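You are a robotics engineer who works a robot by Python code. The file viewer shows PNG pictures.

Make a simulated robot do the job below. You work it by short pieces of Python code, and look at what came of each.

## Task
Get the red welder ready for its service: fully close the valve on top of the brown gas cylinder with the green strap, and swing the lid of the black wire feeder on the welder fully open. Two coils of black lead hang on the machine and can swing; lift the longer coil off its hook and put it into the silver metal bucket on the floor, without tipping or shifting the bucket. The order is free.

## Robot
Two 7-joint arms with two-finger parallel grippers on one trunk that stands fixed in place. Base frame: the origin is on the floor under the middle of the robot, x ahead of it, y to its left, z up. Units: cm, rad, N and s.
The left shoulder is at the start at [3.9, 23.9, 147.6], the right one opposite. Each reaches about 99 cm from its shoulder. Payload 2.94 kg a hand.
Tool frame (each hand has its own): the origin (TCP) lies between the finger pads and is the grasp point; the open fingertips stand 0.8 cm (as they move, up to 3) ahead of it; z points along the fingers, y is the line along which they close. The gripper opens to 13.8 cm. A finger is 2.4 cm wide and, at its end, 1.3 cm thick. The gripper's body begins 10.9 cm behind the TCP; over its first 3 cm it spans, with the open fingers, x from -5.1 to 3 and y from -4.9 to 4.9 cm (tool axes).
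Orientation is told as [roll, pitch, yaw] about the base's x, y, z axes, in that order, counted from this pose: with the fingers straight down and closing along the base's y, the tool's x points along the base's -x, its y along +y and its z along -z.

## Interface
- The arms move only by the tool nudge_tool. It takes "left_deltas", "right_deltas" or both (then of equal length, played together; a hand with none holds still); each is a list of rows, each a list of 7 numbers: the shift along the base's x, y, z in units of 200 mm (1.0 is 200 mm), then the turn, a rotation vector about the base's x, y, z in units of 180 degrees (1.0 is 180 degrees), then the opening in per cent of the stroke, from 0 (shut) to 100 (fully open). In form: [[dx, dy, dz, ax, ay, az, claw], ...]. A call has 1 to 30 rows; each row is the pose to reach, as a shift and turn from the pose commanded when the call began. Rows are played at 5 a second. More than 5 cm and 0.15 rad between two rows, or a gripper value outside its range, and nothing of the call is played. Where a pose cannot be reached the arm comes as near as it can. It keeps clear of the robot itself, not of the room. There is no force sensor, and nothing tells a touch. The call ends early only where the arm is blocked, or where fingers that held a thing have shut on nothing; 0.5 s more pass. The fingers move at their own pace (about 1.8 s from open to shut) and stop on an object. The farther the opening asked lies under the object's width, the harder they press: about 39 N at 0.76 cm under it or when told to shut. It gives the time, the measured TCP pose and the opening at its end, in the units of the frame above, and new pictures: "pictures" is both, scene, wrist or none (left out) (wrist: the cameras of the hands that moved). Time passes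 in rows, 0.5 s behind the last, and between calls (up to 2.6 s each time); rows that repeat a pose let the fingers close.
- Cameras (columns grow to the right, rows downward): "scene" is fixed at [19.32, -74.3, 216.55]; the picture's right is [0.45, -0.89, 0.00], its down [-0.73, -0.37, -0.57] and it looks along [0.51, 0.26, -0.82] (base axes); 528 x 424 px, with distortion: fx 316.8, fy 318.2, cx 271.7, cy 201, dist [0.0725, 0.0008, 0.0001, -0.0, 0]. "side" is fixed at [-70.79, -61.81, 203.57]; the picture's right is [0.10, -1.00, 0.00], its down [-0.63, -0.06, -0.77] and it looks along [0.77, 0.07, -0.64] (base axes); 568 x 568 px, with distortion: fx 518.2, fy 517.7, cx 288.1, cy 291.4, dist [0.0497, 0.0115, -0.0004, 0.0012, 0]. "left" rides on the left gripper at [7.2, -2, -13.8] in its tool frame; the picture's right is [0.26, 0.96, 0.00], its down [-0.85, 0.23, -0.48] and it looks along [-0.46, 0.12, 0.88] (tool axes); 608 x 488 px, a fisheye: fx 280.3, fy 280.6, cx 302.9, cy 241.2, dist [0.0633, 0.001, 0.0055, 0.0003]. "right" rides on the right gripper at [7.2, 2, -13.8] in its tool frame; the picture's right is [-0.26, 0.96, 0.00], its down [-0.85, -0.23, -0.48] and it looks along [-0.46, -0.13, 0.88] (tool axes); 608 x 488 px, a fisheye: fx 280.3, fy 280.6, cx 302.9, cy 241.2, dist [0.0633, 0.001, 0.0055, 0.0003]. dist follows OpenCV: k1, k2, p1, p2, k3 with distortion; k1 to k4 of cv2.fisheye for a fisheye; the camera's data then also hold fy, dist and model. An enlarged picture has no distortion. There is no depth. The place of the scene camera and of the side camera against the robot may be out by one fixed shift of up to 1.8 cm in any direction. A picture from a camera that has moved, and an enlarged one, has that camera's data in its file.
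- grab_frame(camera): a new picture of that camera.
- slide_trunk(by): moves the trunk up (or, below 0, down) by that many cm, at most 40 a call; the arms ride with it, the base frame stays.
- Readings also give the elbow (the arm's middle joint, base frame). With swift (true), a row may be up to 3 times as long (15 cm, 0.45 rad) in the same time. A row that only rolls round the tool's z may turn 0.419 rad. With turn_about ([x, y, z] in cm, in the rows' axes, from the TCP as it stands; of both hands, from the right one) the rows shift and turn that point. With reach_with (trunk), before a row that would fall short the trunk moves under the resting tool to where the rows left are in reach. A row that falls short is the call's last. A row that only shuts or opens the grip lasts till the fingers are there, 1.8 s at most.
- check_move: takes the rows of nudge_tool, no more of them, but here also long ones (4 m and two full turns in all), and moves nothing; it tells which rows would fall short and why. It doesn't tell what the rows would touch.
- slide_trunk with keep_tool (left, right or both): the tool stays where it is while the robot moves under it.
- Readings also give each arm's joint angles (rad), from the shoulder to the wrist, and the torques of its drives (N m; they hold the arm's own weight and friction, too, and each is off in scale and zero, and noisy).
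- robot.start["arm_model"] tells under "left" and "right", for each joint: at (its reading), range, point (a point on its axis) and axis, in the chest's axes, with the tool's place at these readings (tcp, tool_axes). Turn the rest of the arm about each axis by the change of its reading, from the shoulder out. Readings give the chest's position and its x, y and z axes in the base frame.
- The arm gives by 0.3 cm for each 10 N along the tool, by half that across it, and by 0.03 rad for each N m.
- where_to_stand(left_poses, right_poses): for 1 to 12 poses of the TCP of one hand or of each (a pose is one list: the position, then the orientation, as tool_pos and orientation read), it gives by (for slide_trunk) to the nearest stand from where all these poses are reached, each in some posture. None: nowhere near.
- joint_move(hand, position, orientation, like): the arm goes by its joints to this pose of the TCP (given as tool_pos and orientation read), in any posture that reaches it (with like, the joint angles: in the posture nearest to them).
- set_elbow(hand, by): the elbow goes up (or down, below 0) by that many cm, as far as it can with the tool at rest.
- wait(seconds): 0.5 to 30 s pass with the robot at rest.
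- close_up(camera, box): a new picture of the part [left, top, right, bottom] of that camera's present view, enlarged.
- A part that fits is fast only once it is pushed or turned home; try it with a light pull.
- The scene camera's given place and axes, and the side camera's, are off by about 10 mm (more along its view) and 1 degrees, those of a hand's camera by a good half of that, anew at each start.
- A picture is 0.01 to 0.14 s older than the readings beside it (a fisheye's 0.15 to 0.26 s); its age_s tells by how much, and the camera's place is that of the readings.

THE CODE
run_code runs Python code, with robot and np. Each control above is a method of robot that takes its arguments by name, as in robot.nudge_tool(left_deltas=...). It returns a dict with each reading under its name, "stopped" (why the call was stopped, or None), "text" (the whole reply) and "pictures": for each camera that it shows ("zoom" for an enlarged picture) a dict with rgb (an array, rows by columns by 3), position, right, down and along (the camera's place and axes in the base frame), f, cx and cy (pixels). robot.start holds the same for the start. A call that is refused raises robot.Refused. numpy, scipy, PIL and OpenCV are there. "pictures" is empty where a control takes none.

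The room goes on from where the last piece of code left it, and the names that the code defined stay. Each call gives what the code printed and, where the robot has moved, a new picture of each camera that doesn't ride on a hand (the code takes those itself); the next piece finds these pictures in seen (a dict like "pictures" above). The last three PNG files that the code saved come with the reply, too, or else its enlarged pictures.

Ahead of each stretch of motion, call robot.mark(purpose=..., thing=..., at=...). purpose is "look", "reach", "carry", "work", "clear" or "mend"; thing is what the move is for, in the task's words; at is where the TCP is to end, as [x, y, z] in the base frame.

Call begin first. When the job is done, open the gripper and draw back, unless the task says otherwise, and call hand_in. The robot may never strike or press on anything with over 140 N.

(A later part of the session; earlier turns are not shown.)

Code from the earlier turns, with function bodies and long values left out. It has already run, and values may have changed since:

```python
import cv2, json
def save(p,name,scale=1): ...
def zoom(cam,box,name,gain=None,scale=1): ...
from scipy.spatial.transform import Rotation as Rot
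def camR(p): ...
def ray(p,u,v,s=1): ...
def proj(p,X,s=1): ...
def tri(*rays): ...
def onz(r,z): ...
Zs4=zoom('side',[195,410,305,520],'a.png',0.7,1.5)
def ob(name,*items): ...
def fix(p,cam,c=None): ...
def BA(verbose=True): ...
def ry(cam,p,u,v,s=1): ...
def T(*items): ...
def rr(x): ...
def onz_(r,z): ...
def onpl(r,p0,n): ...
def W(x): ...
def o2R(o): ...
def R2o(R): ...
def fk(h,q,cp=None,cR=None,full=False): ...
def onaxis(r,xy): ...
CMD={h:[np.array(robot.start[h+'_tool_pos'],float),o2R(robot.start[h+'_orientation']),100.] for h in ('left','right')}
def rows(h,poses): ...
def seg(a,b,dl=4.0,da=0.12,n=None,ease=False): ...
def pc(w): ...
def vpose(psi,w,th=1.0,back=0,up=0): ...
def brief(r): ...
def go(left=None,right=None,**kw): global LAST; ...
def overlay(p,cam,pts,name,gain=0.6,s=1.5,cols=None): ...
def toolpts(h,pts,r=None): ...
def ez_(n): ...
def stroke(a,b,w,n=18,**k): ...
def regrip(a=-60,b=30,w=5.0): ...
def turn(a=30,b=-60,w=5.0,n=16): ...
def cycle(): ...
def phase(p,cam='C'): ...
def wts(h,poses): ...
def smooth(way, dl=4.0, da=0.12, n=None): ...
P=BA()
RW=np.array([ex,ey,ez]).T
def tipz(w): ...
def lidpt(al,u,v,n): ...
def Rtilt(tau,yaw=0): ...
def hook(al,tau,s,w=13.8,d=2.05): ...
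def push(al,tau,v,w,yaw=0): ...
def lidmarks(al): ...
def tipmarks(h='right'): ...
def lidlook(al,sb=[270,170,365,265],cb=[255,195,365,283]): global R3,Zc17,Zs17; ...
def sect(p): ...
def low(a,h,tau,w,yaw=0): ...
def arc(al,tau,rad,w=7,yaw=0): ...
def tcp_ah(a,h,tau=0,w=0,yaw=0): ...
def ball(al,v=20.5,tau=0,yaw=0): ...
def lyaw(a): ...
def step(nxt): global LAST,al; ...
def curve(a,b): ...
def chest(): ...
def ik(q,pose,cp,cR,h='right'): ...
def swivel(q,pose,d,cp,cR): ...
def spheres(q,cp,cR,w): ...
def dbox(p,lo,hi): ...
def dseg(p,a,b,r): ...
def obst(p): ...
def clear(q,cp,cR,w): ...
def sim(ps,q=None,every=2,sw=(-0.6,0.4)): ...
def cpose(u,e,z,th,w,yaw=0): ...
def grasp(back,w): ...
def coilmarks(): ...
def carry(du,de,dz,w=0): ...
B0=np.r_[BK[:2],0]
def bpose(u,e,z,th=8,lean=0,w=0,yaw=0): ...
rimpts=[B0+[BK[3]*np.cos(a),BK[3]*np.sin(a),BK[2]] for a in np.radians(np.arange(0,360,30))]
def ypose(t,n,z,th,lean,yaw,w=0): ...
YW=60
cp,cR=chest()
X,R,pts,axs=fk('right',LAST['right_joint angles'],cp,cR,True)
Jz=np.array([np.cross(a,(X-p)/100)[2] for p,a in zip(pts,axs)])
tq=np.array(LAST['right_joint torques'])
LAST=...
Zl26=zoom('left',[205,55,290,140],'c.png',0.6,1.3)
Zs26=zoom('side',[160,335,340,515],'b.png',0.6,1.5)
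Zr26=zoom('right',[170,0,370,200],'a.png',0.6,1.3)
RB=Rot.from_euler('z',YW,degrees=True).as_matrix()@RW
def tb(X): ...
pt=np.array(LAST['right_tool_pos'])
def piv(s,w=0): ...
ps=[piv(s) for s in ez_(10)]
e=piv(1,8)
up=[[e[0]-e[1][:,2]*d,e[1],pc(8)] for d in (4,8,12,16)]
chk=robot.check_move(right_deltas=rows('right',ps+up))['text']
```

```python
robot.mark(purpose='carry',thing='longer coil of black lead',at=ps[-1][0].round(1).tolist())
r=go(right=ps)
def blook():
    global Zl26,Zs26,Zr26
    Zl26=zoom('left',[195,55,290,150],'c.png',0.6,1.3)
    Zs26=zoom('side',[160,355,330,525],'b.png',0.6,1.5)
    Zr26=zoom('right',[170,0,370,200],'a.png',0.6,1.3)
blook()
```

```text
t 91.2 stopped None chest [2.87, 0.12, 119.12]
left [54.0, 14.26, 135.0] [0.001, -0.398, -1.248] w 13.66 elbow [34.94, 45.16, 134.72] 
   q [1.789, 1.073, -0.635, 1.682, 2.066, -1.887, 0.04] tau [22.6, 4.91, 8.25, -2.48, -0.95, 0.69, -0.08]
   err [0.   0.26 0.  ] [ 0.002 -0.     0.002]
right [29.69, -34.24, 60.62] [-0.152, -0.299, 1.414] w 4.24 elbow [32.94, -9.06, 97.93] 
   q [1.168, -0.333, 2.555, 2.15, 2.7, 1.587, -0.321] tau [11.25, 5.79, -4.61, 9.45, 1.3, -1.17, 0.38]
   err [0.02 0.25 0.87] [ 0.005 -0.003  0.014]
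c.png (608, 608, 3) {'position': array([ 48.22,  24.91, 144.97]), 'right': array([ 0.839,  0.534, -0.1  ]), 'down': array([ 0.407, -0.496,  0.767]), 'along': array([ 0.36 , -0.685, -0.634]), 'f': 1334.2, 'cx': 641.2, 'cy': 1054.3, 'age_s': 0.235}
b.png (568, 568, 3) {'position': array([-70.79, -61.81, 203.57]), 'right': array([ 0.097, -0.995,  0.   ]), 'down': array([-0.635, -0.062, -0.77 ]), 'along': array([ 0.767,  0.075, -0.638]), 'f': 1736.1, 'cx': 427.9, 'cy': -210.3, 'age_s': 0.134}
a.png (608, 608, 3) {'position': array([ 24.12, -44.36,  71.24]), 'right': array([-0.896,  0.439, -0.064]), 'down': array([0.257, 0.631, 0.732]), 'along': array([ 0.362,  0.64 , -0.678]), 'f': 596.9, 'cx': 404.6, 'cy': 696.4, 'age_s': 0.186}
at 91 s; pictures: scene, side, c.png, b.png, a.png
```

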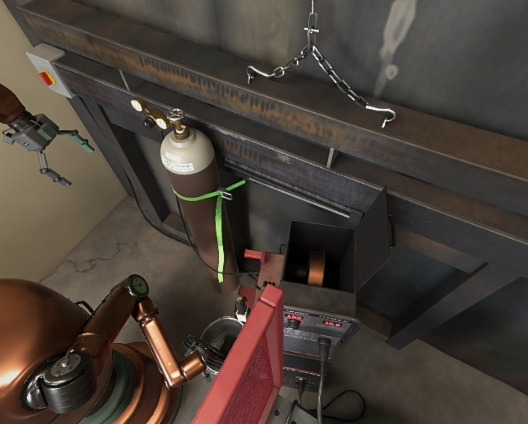

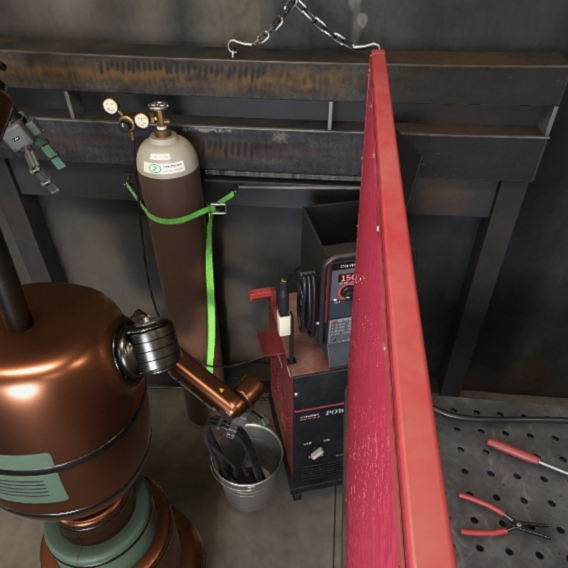

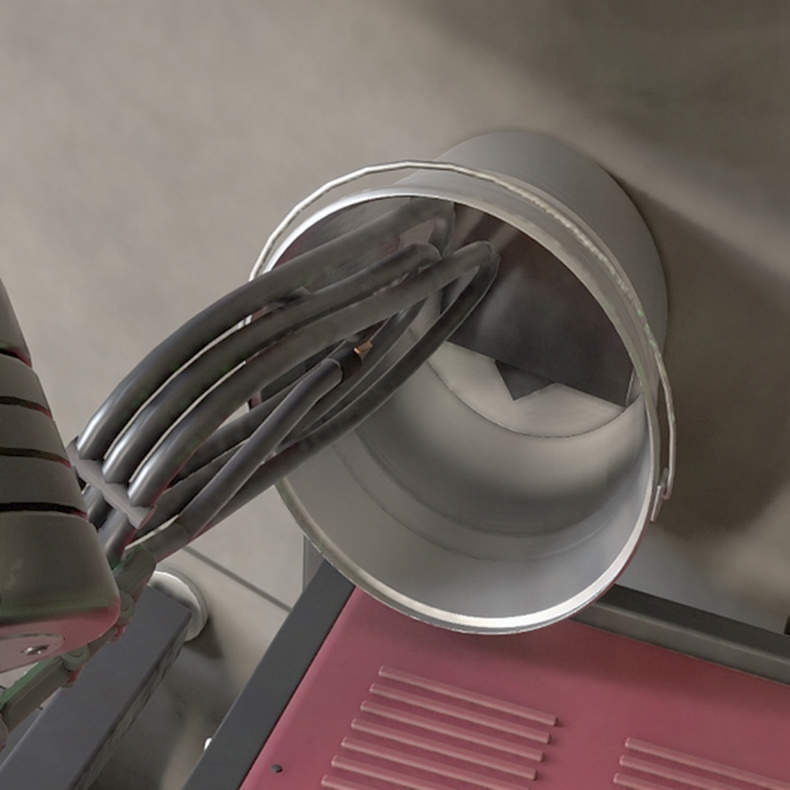

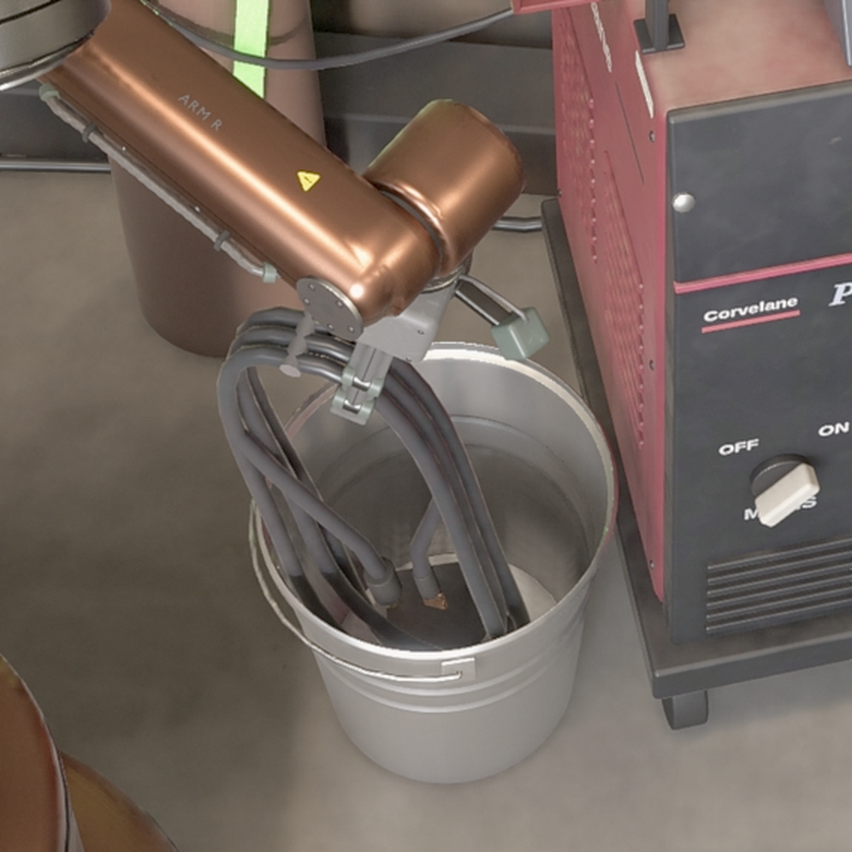

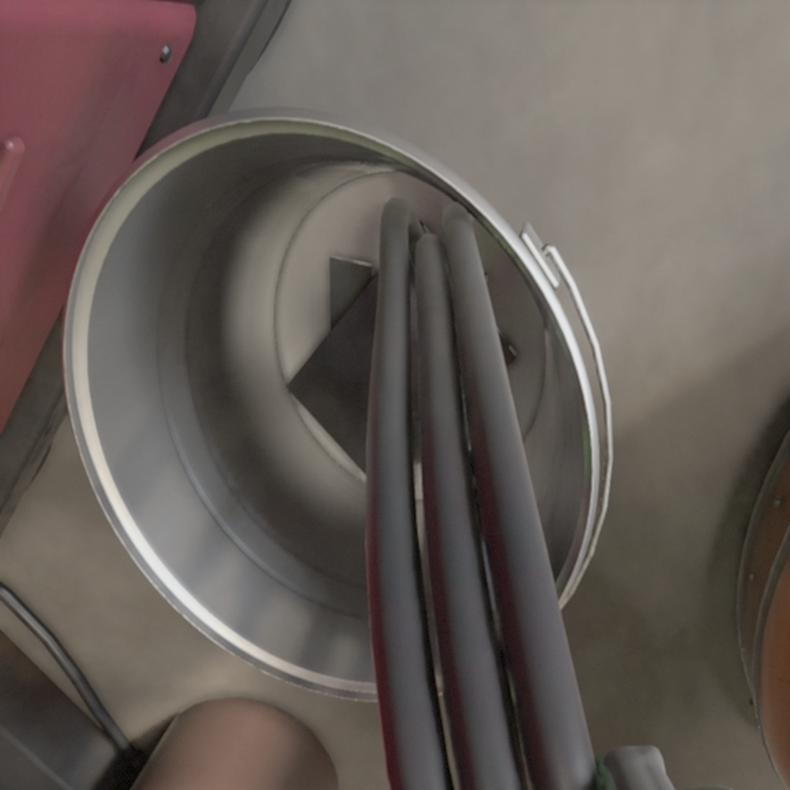

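```python
c=CMD['right']
ps=[[c[0]+[0,0,dz],c[1],pc(w)] for dz,w in ((0.2,4.0),(0.4,4.8),(0.5,5.8),(0.5,7.2),(0.5,9))]
robot.mark(purpose='clear',thing='longer coil of black lead',at=[30,-38,76])
r=go(right=ps)
blook()
R7=robot.grab_frame(camera='right')['pictures']['right'];overlay(R7,'R',rimpts,'a.png')
```

```text
t 93.6 stopped None chest [2.87, 0.06, 119.12]
left [53.94, 14.17, 135.01] [0.002, -0.398, -1.248] w 13.66 elbow [34.94, 45.16, 134.72] 
   q [1.789, 1.073, -0.635, 1.682, 2.068, -1.887, 0.04] tau [22.17, 5.03, 8.37, -2.35, -0.94, 0.71, -0.05]
   err [-0.06  0.17  0.01] [ 0.002 -0.001  0.003]
right [29.57, -34.36, 60.34] [-0.147, -0.294, 1.399] w 8.95 elbow [32.77, -8.79, 97.68] 
   q [1.162, -0.332, 2.559, 2.143, 2.705, 1.578, -0.312] tau [14.51, 3.96, -5.97, 7.55, 1.32, 0.31, -0.02]
   err [-0.1   0.13  0.09] [0.001 0.002 0.   ]
c.png (608, 608, 3) {'position': array([ 48.19,  24.97, 145.05]), 'right': array([ 0.839,  0.534, -0.1  ]), 'down': array([ 0.407, -0.495,  0.768]), 'along': array([ 0.361, -0.685, -0.633]), 'f': 1334.2, 'cx': 641.2, 'cy': 1054.3, 'age_s': 0.236}
b.png (568, 568, 3) {'position': array([-70.79, -61.81, 203.57]), 'right': array([ 0.097, -0.995,  0.   ]), 'down': array([-0.635, -0.062, -0.77 ]), 'along': array([ 0.767,  0.075, -0.638]), 'f': 1736.1, 'cx': 427.9, 'cy': -210.3, 'age_s': 0.134}
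a.png (608, 608, 3) {'position': array([ 23.95, -44.39,  70.88]), 'right': array([-0.891,  0.45 , -0.059]), 'down': array([0.269, 0.629, 0.729]), 'along': array([ 0.365,  0.634, -0.682]), 'f': 596.9, 'cx': 404.6, 'cy': 696.4, 'age_s': 0.187}
at 94 s; pictures: scene, side, c.png, b.png, a.png
```

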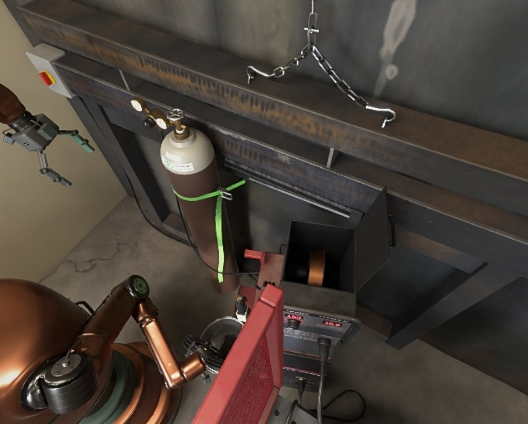

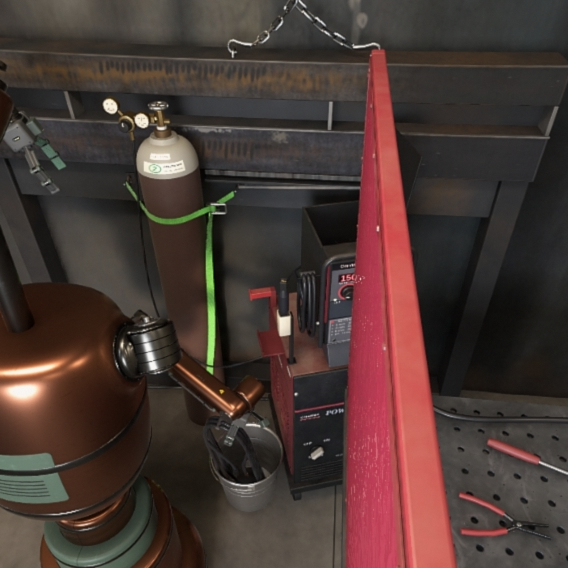

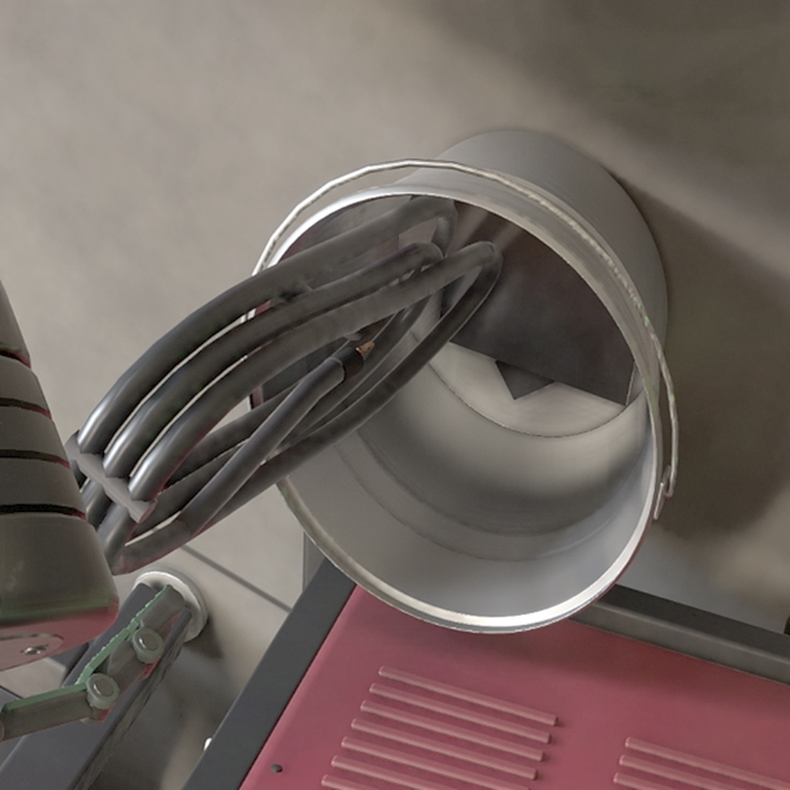

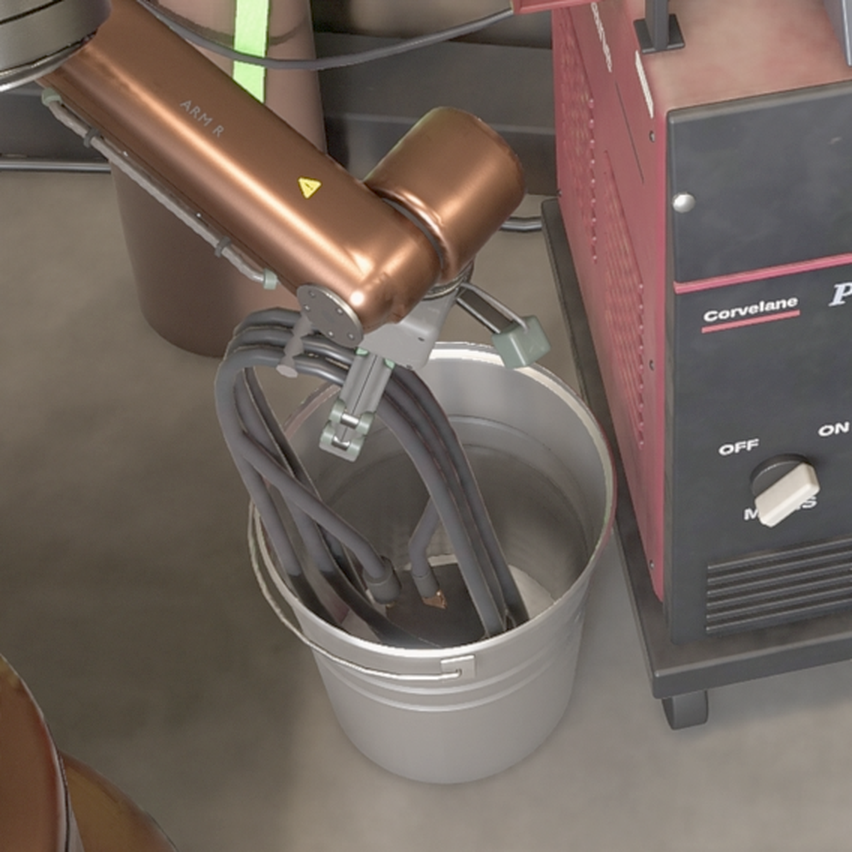

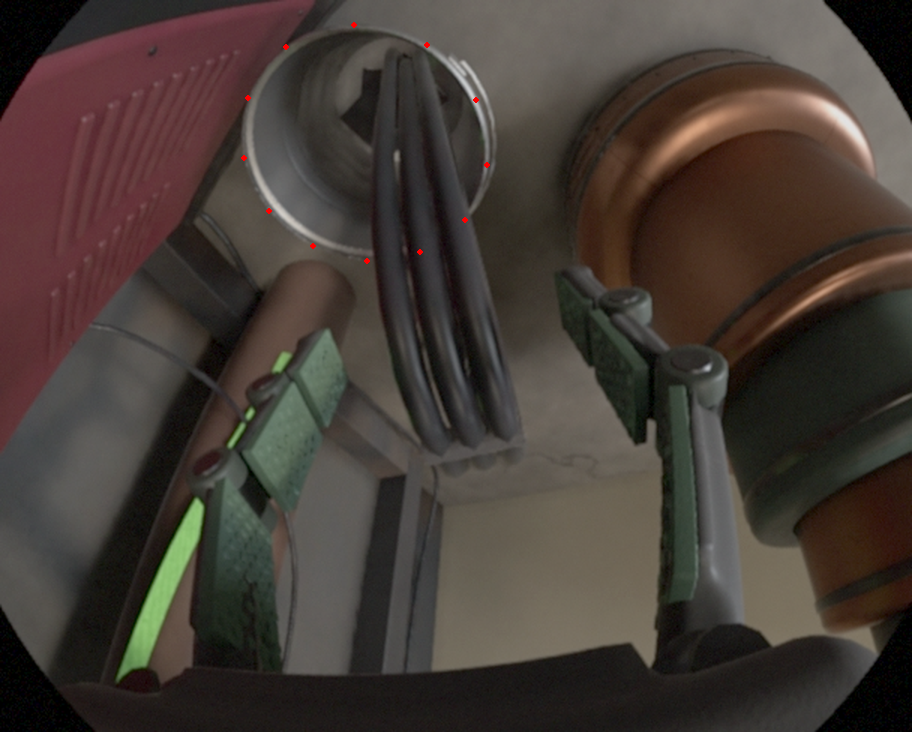

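```python
c=CMD['right']
a=[c[0]-c[1][:,2]*6,c[1],pc(12)]
for end in ([30,-41,82],[30,-41,79],[29,-40,76]):
    b=[np.array(end,float),o2R([0.0,-0.35,1.1]),100.]
    ps=smooth([c,a,b],dl=3.2)
    chk=robot.check_move(right_deltas=rows('right',ps))['text']; print(end,chk)
    if 'every row' in chk: break
sim(ps,sw=(0.3,-0.3))
```

```text
rows 9 max step 3.27 0.068
[30, -41, 82] right hand would fall short: row 8, 9 (row 8: joint 4, 6 at its end (1 is at the shoulder); short by 1.4 cm and 0.035 rad; another posture of the arm reaches the last pose; with reach_with the robot looks for a place from which the rows are in reach)
rows 8 max step 3.19 0.077
[30, -41, 79] every row is in reach
0 [ 29.2 -34.8  61.7] [ 1.17 -0.33  2.55  2.19  2.69  1.62 -0.32]  (12.7, 'body', 'welder') [33. -9. 98.] | (12.7, 'body', 'welder') [34. -9. 98.] (12.7, 'body', 'welder') [30. -8. 96.]
2 [ 28.5 -36.3  66.7] [ 1.2  -0.3   2.5   2.32  2.62  1.74 -0.36]  (11.1, 'finger', 'holder') [ 34. -10.  99.] | (11.1, 'finger', 'holder') [ 36. -11. 100.] (11.1, 'finger', 'holder') [30. -8. 95.]
4 [ 28.7 -38.4  72.7] [ 1.25 -0.22  2.4   2.43  2.43  1.86 -0.33]  (8.6, 'finger', 'holder') [ 37. -12. 101.] | (8.6, 'finger', 'holder') [ 41. -15. 106.] (8.6, 'finger', 'holder') [ 32. -11.  95.]
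6 [ 29.6 -40.4  77.6] [ 1.31 -0.12  2.28  2.47  2.2   1.93 -0.24]  (6.3, 'finger', 'holder') [ 39. -15. 103.] | (6.3, 'finger', 'holder') [ 44. -20. 114.] (6.3, 'finger', 'holder') [ 38. -14. 101.]
7 [ 30. -41.  79.] [ 1.33 -0.09  2.24  2.47  2.13  1.94 -0.2 ]  (5.7, 'finger', 'holder') [ 40. -16. 104.] | (5.7, 'finger', 'holder') [ 44. -21. 116.] (5.7, 'finger', 'holder') [ 39. -15. 102.]
at 94 s; pictures: scene, side
```

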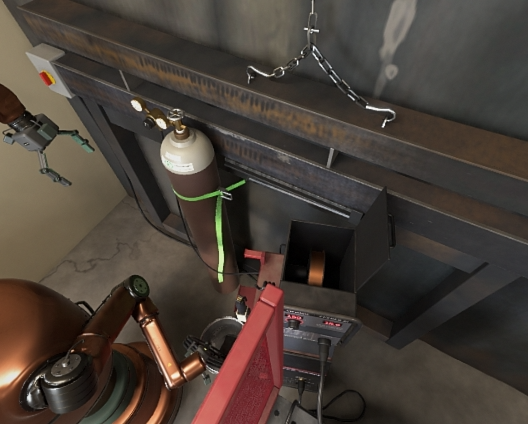

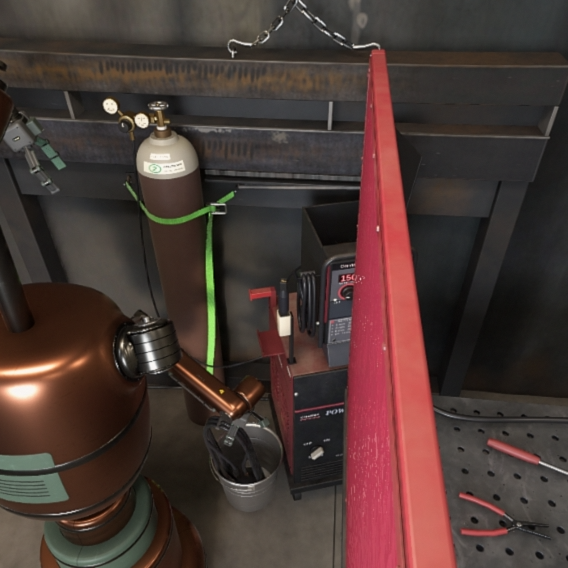

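```python
robot.mark(purpose='clear',thing='longer coil of black lead',at=ps[-1][0].round(1).tolist())
r=go(right=ps)
Za=zoom('side',[195,410,305,520],'a.png',0.7,1.5)
Zb=zoom('scene',[285,170,425,282],'b.png',0.6,1.8)
Zc=zoom('scene',[150,92,204,135],'c.png',0.7,1.4)
```

```text
t 95.8 stopped None chest [2.88, 0.05, 119.14]
left [53.95, 14.15, 135.0] [0.002, -0.398, -1.248] w 13.66 elbow [34.94, 45.16, 134.72] 
   q [1.789, 1.073, -0.635, 1.684, 2.066, -1.887, 0.04] tau [22.13, 4.94, 8.21, -2.31, -0.94, 0.61, -0.05]
   err [-0.05  0.15  0.  ] [ 0.002 -0.001  0.003]
right [29.99, -40.94, 78.89] [0.007, -0.349, 1.098] w 13.62 elbow [41.0, -16.73, 106.35] 
   q [1.382, -0.059, 2.288, 2.466, 2.103, 1.887, -0.229] tau [17.41, 7.01, -8.08, 5.72, 1.0, 0.52, 0.01]
   err [-0.01  0.06 -0.11] [0.002 0.006 0.   ]
a.png (568, 568, 3) {'position': array([-70.79, -61.81, 203.57]), 'right': array([ 0.097, -0.995,  0.   ]), 'down': array([-0.635, -0.062, -0.77 ]), 'along': array([ 0.767,  0.075, -0.638]), 'f': 2686.0, 'cx': 480.9, 'cy': -610.1, 'age_s': 0.119}
b.png (425, 528, 3) {'position': array([ 19.32, -74.3 , 216.55]), 'right': array([ 0.454, -0.891,  0.   ]), 'down': array([-0.73 , -0.372, -0.573]), 'along': array([ 0.511,  0.26 , -0.819]), 'f': 1211.7, 'cx': -49.7, 'cy': 117.9, 'age_s': 0.127}
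c.png (425, 528, 3) {'position': array([ 19.32, -74.3 , 216.55]), 'right': array([ 0.454, -0.891,  0.   ]), 'down': array([-0.73 , -0.372, -0.573]), 'along': array([ 0.511,  0.26 , -0.819]), 'f': 3148.4, 'cx': 1193.2, 'cy': 1067.7, 'age_s': 0.127}
at 96 s; pictures: scene, side, a.png, b.png, c.png
```

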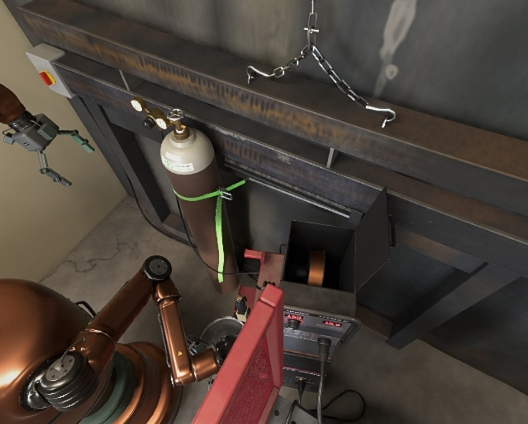

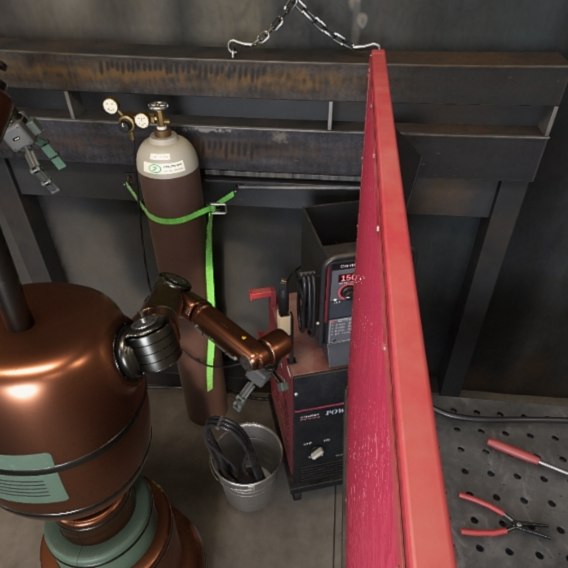

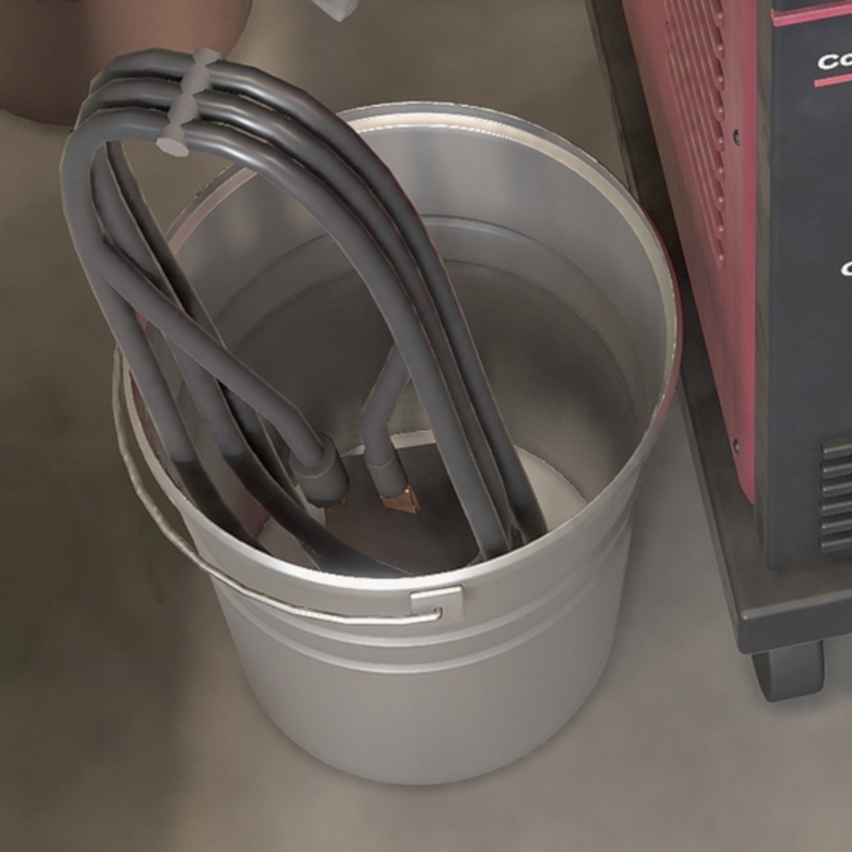

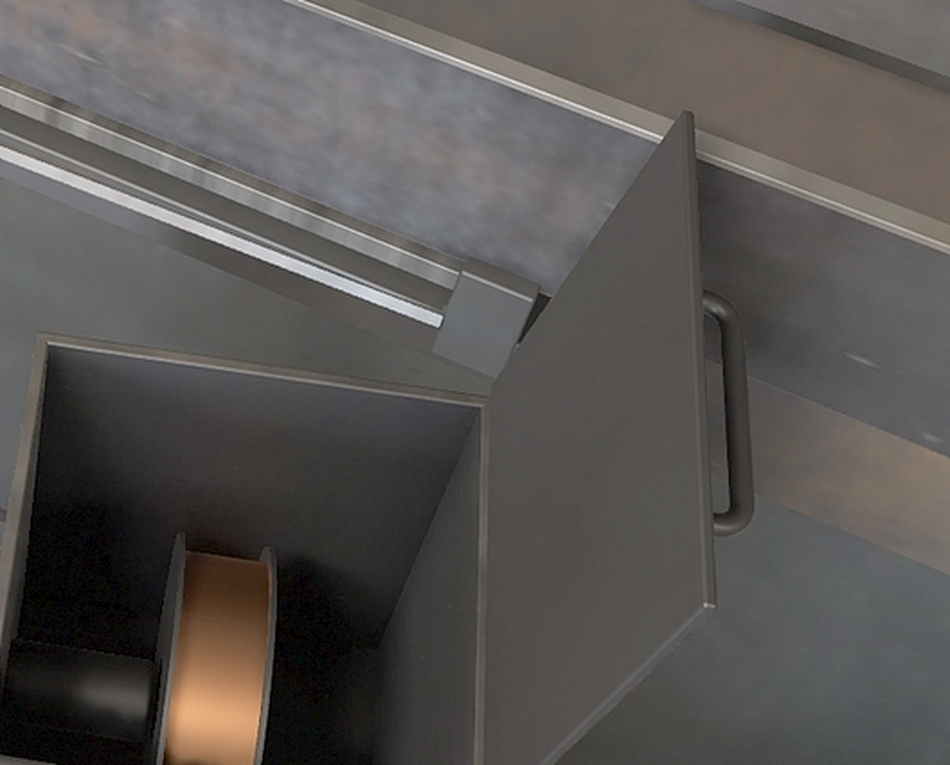

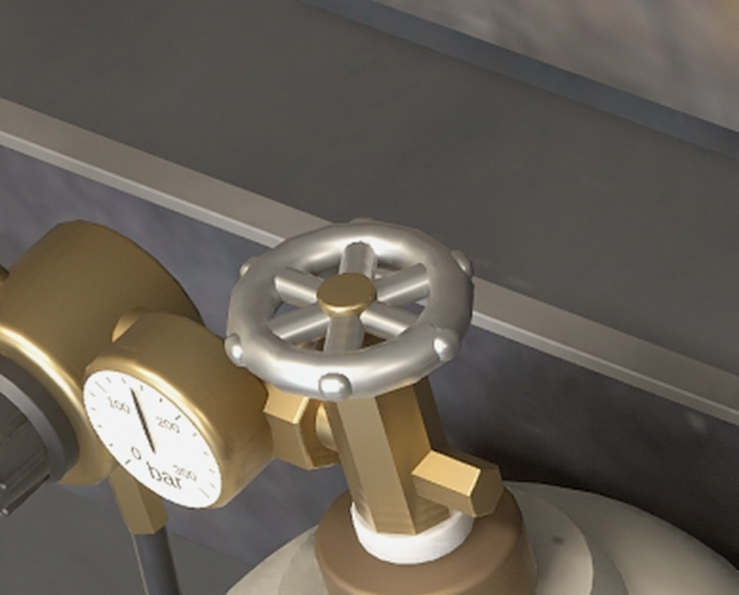

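```python
r=robot.wait(seconds=3)
Za2=zoom('side',[195,410,305,520],'a.png',0.7,1.5)
g_=lambda p:cv2.cvtColor(p['rgb'],cv2.COLOR_RGB2GRAY).astype(np.float32)
print('coil top shift px',cv2.phaseCorrelate(g_(Za)[20:150,30:200],g_(Za2)[20:150,30:200]))
print('bucket shift since start px',cv2.phaseCorrelate(g_(Zs4)[385:540,120:440],g_(Za2)[385:540,120:440]))
Zl=zoom('left',[120,50,340,380],'b.png',0.6,1.4)
```

```text
a.png (568, 568, 3) {'position': array([-70.79, -61.81, 203.57]), 'right': array([ 0.097, -0.995,  0.   ]), 'down': array([-0.635, -0.062, -0.77 ]), 'along': array([ 0.767,  0.075, -0.638]), 'f': 2686.0, 'cx': 480.9, 'cy': -610.1, 'age_s': 0.119}
coil top shift px ((0.00025945535786320306, 0.4995556319900203), 0.9959356577209975)
bucket shift since start px ((-0.07967180677337637, 0.2510941998446725), 0.9801341623067856)
b.png (608, 608, 3) {'position': array([ 48.19,  24.97, 145.04]), 'right': array([ 0.839,  0.534, -0.1  ]), 'down': array([ 0.407, -0.495,  0.768]), 'along': array([ 0.361, -0.685, -0.633]), 'f': 403.7, 'cx': 447.1, 'cy': 363.4, 'age_s': 0.254}
at 99 s; pictures: scene, side, a.png, b.png
```

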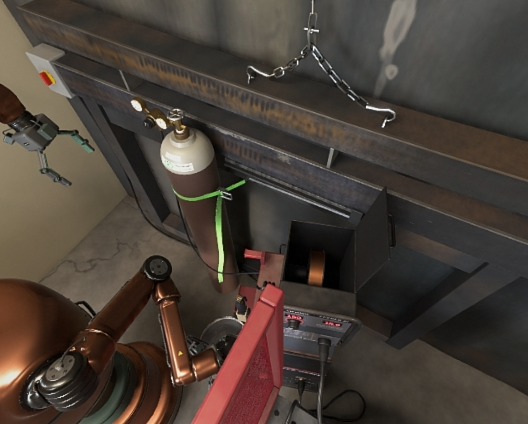

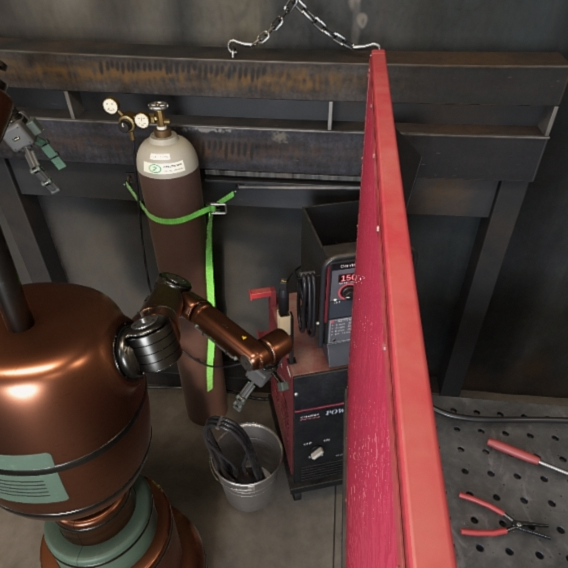

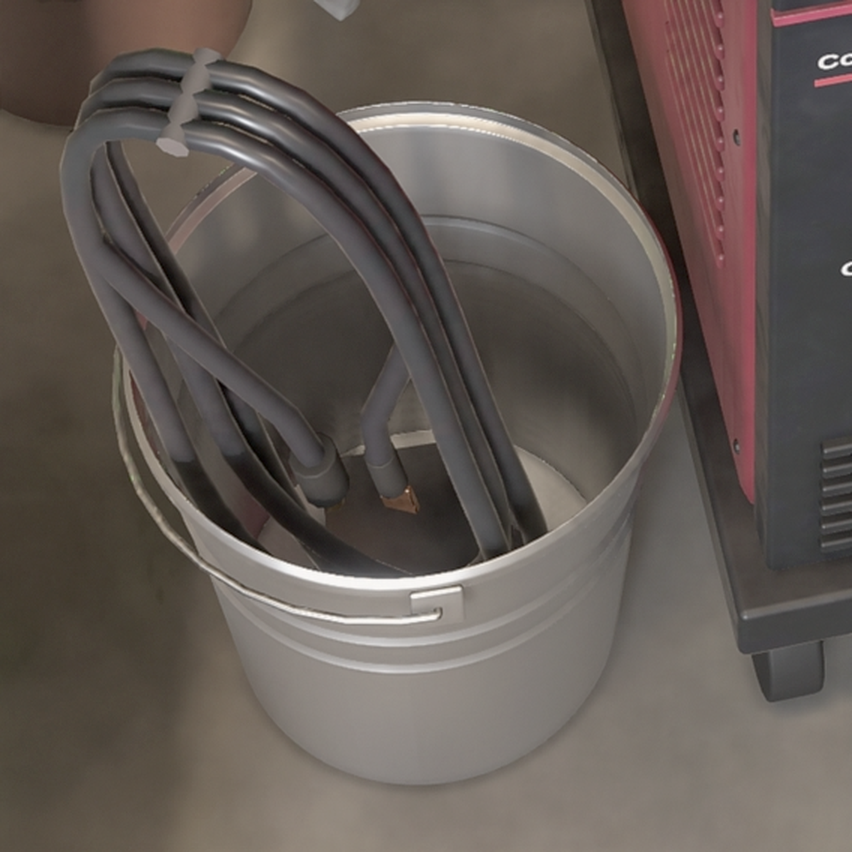

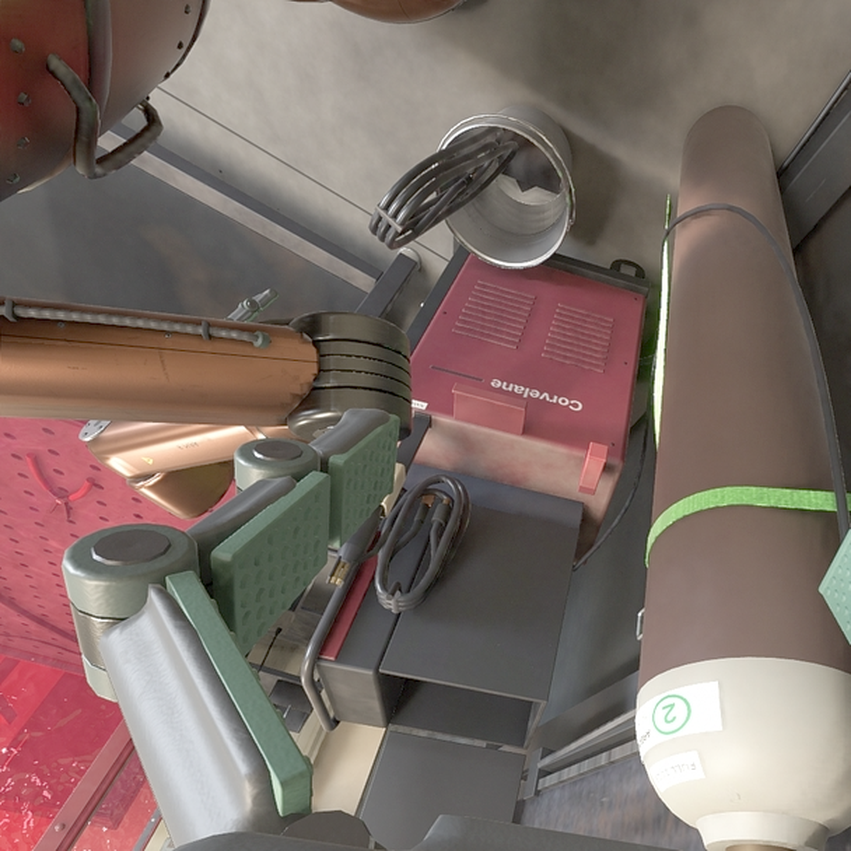

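Request:
hand_in()

```text
Handed in.
```

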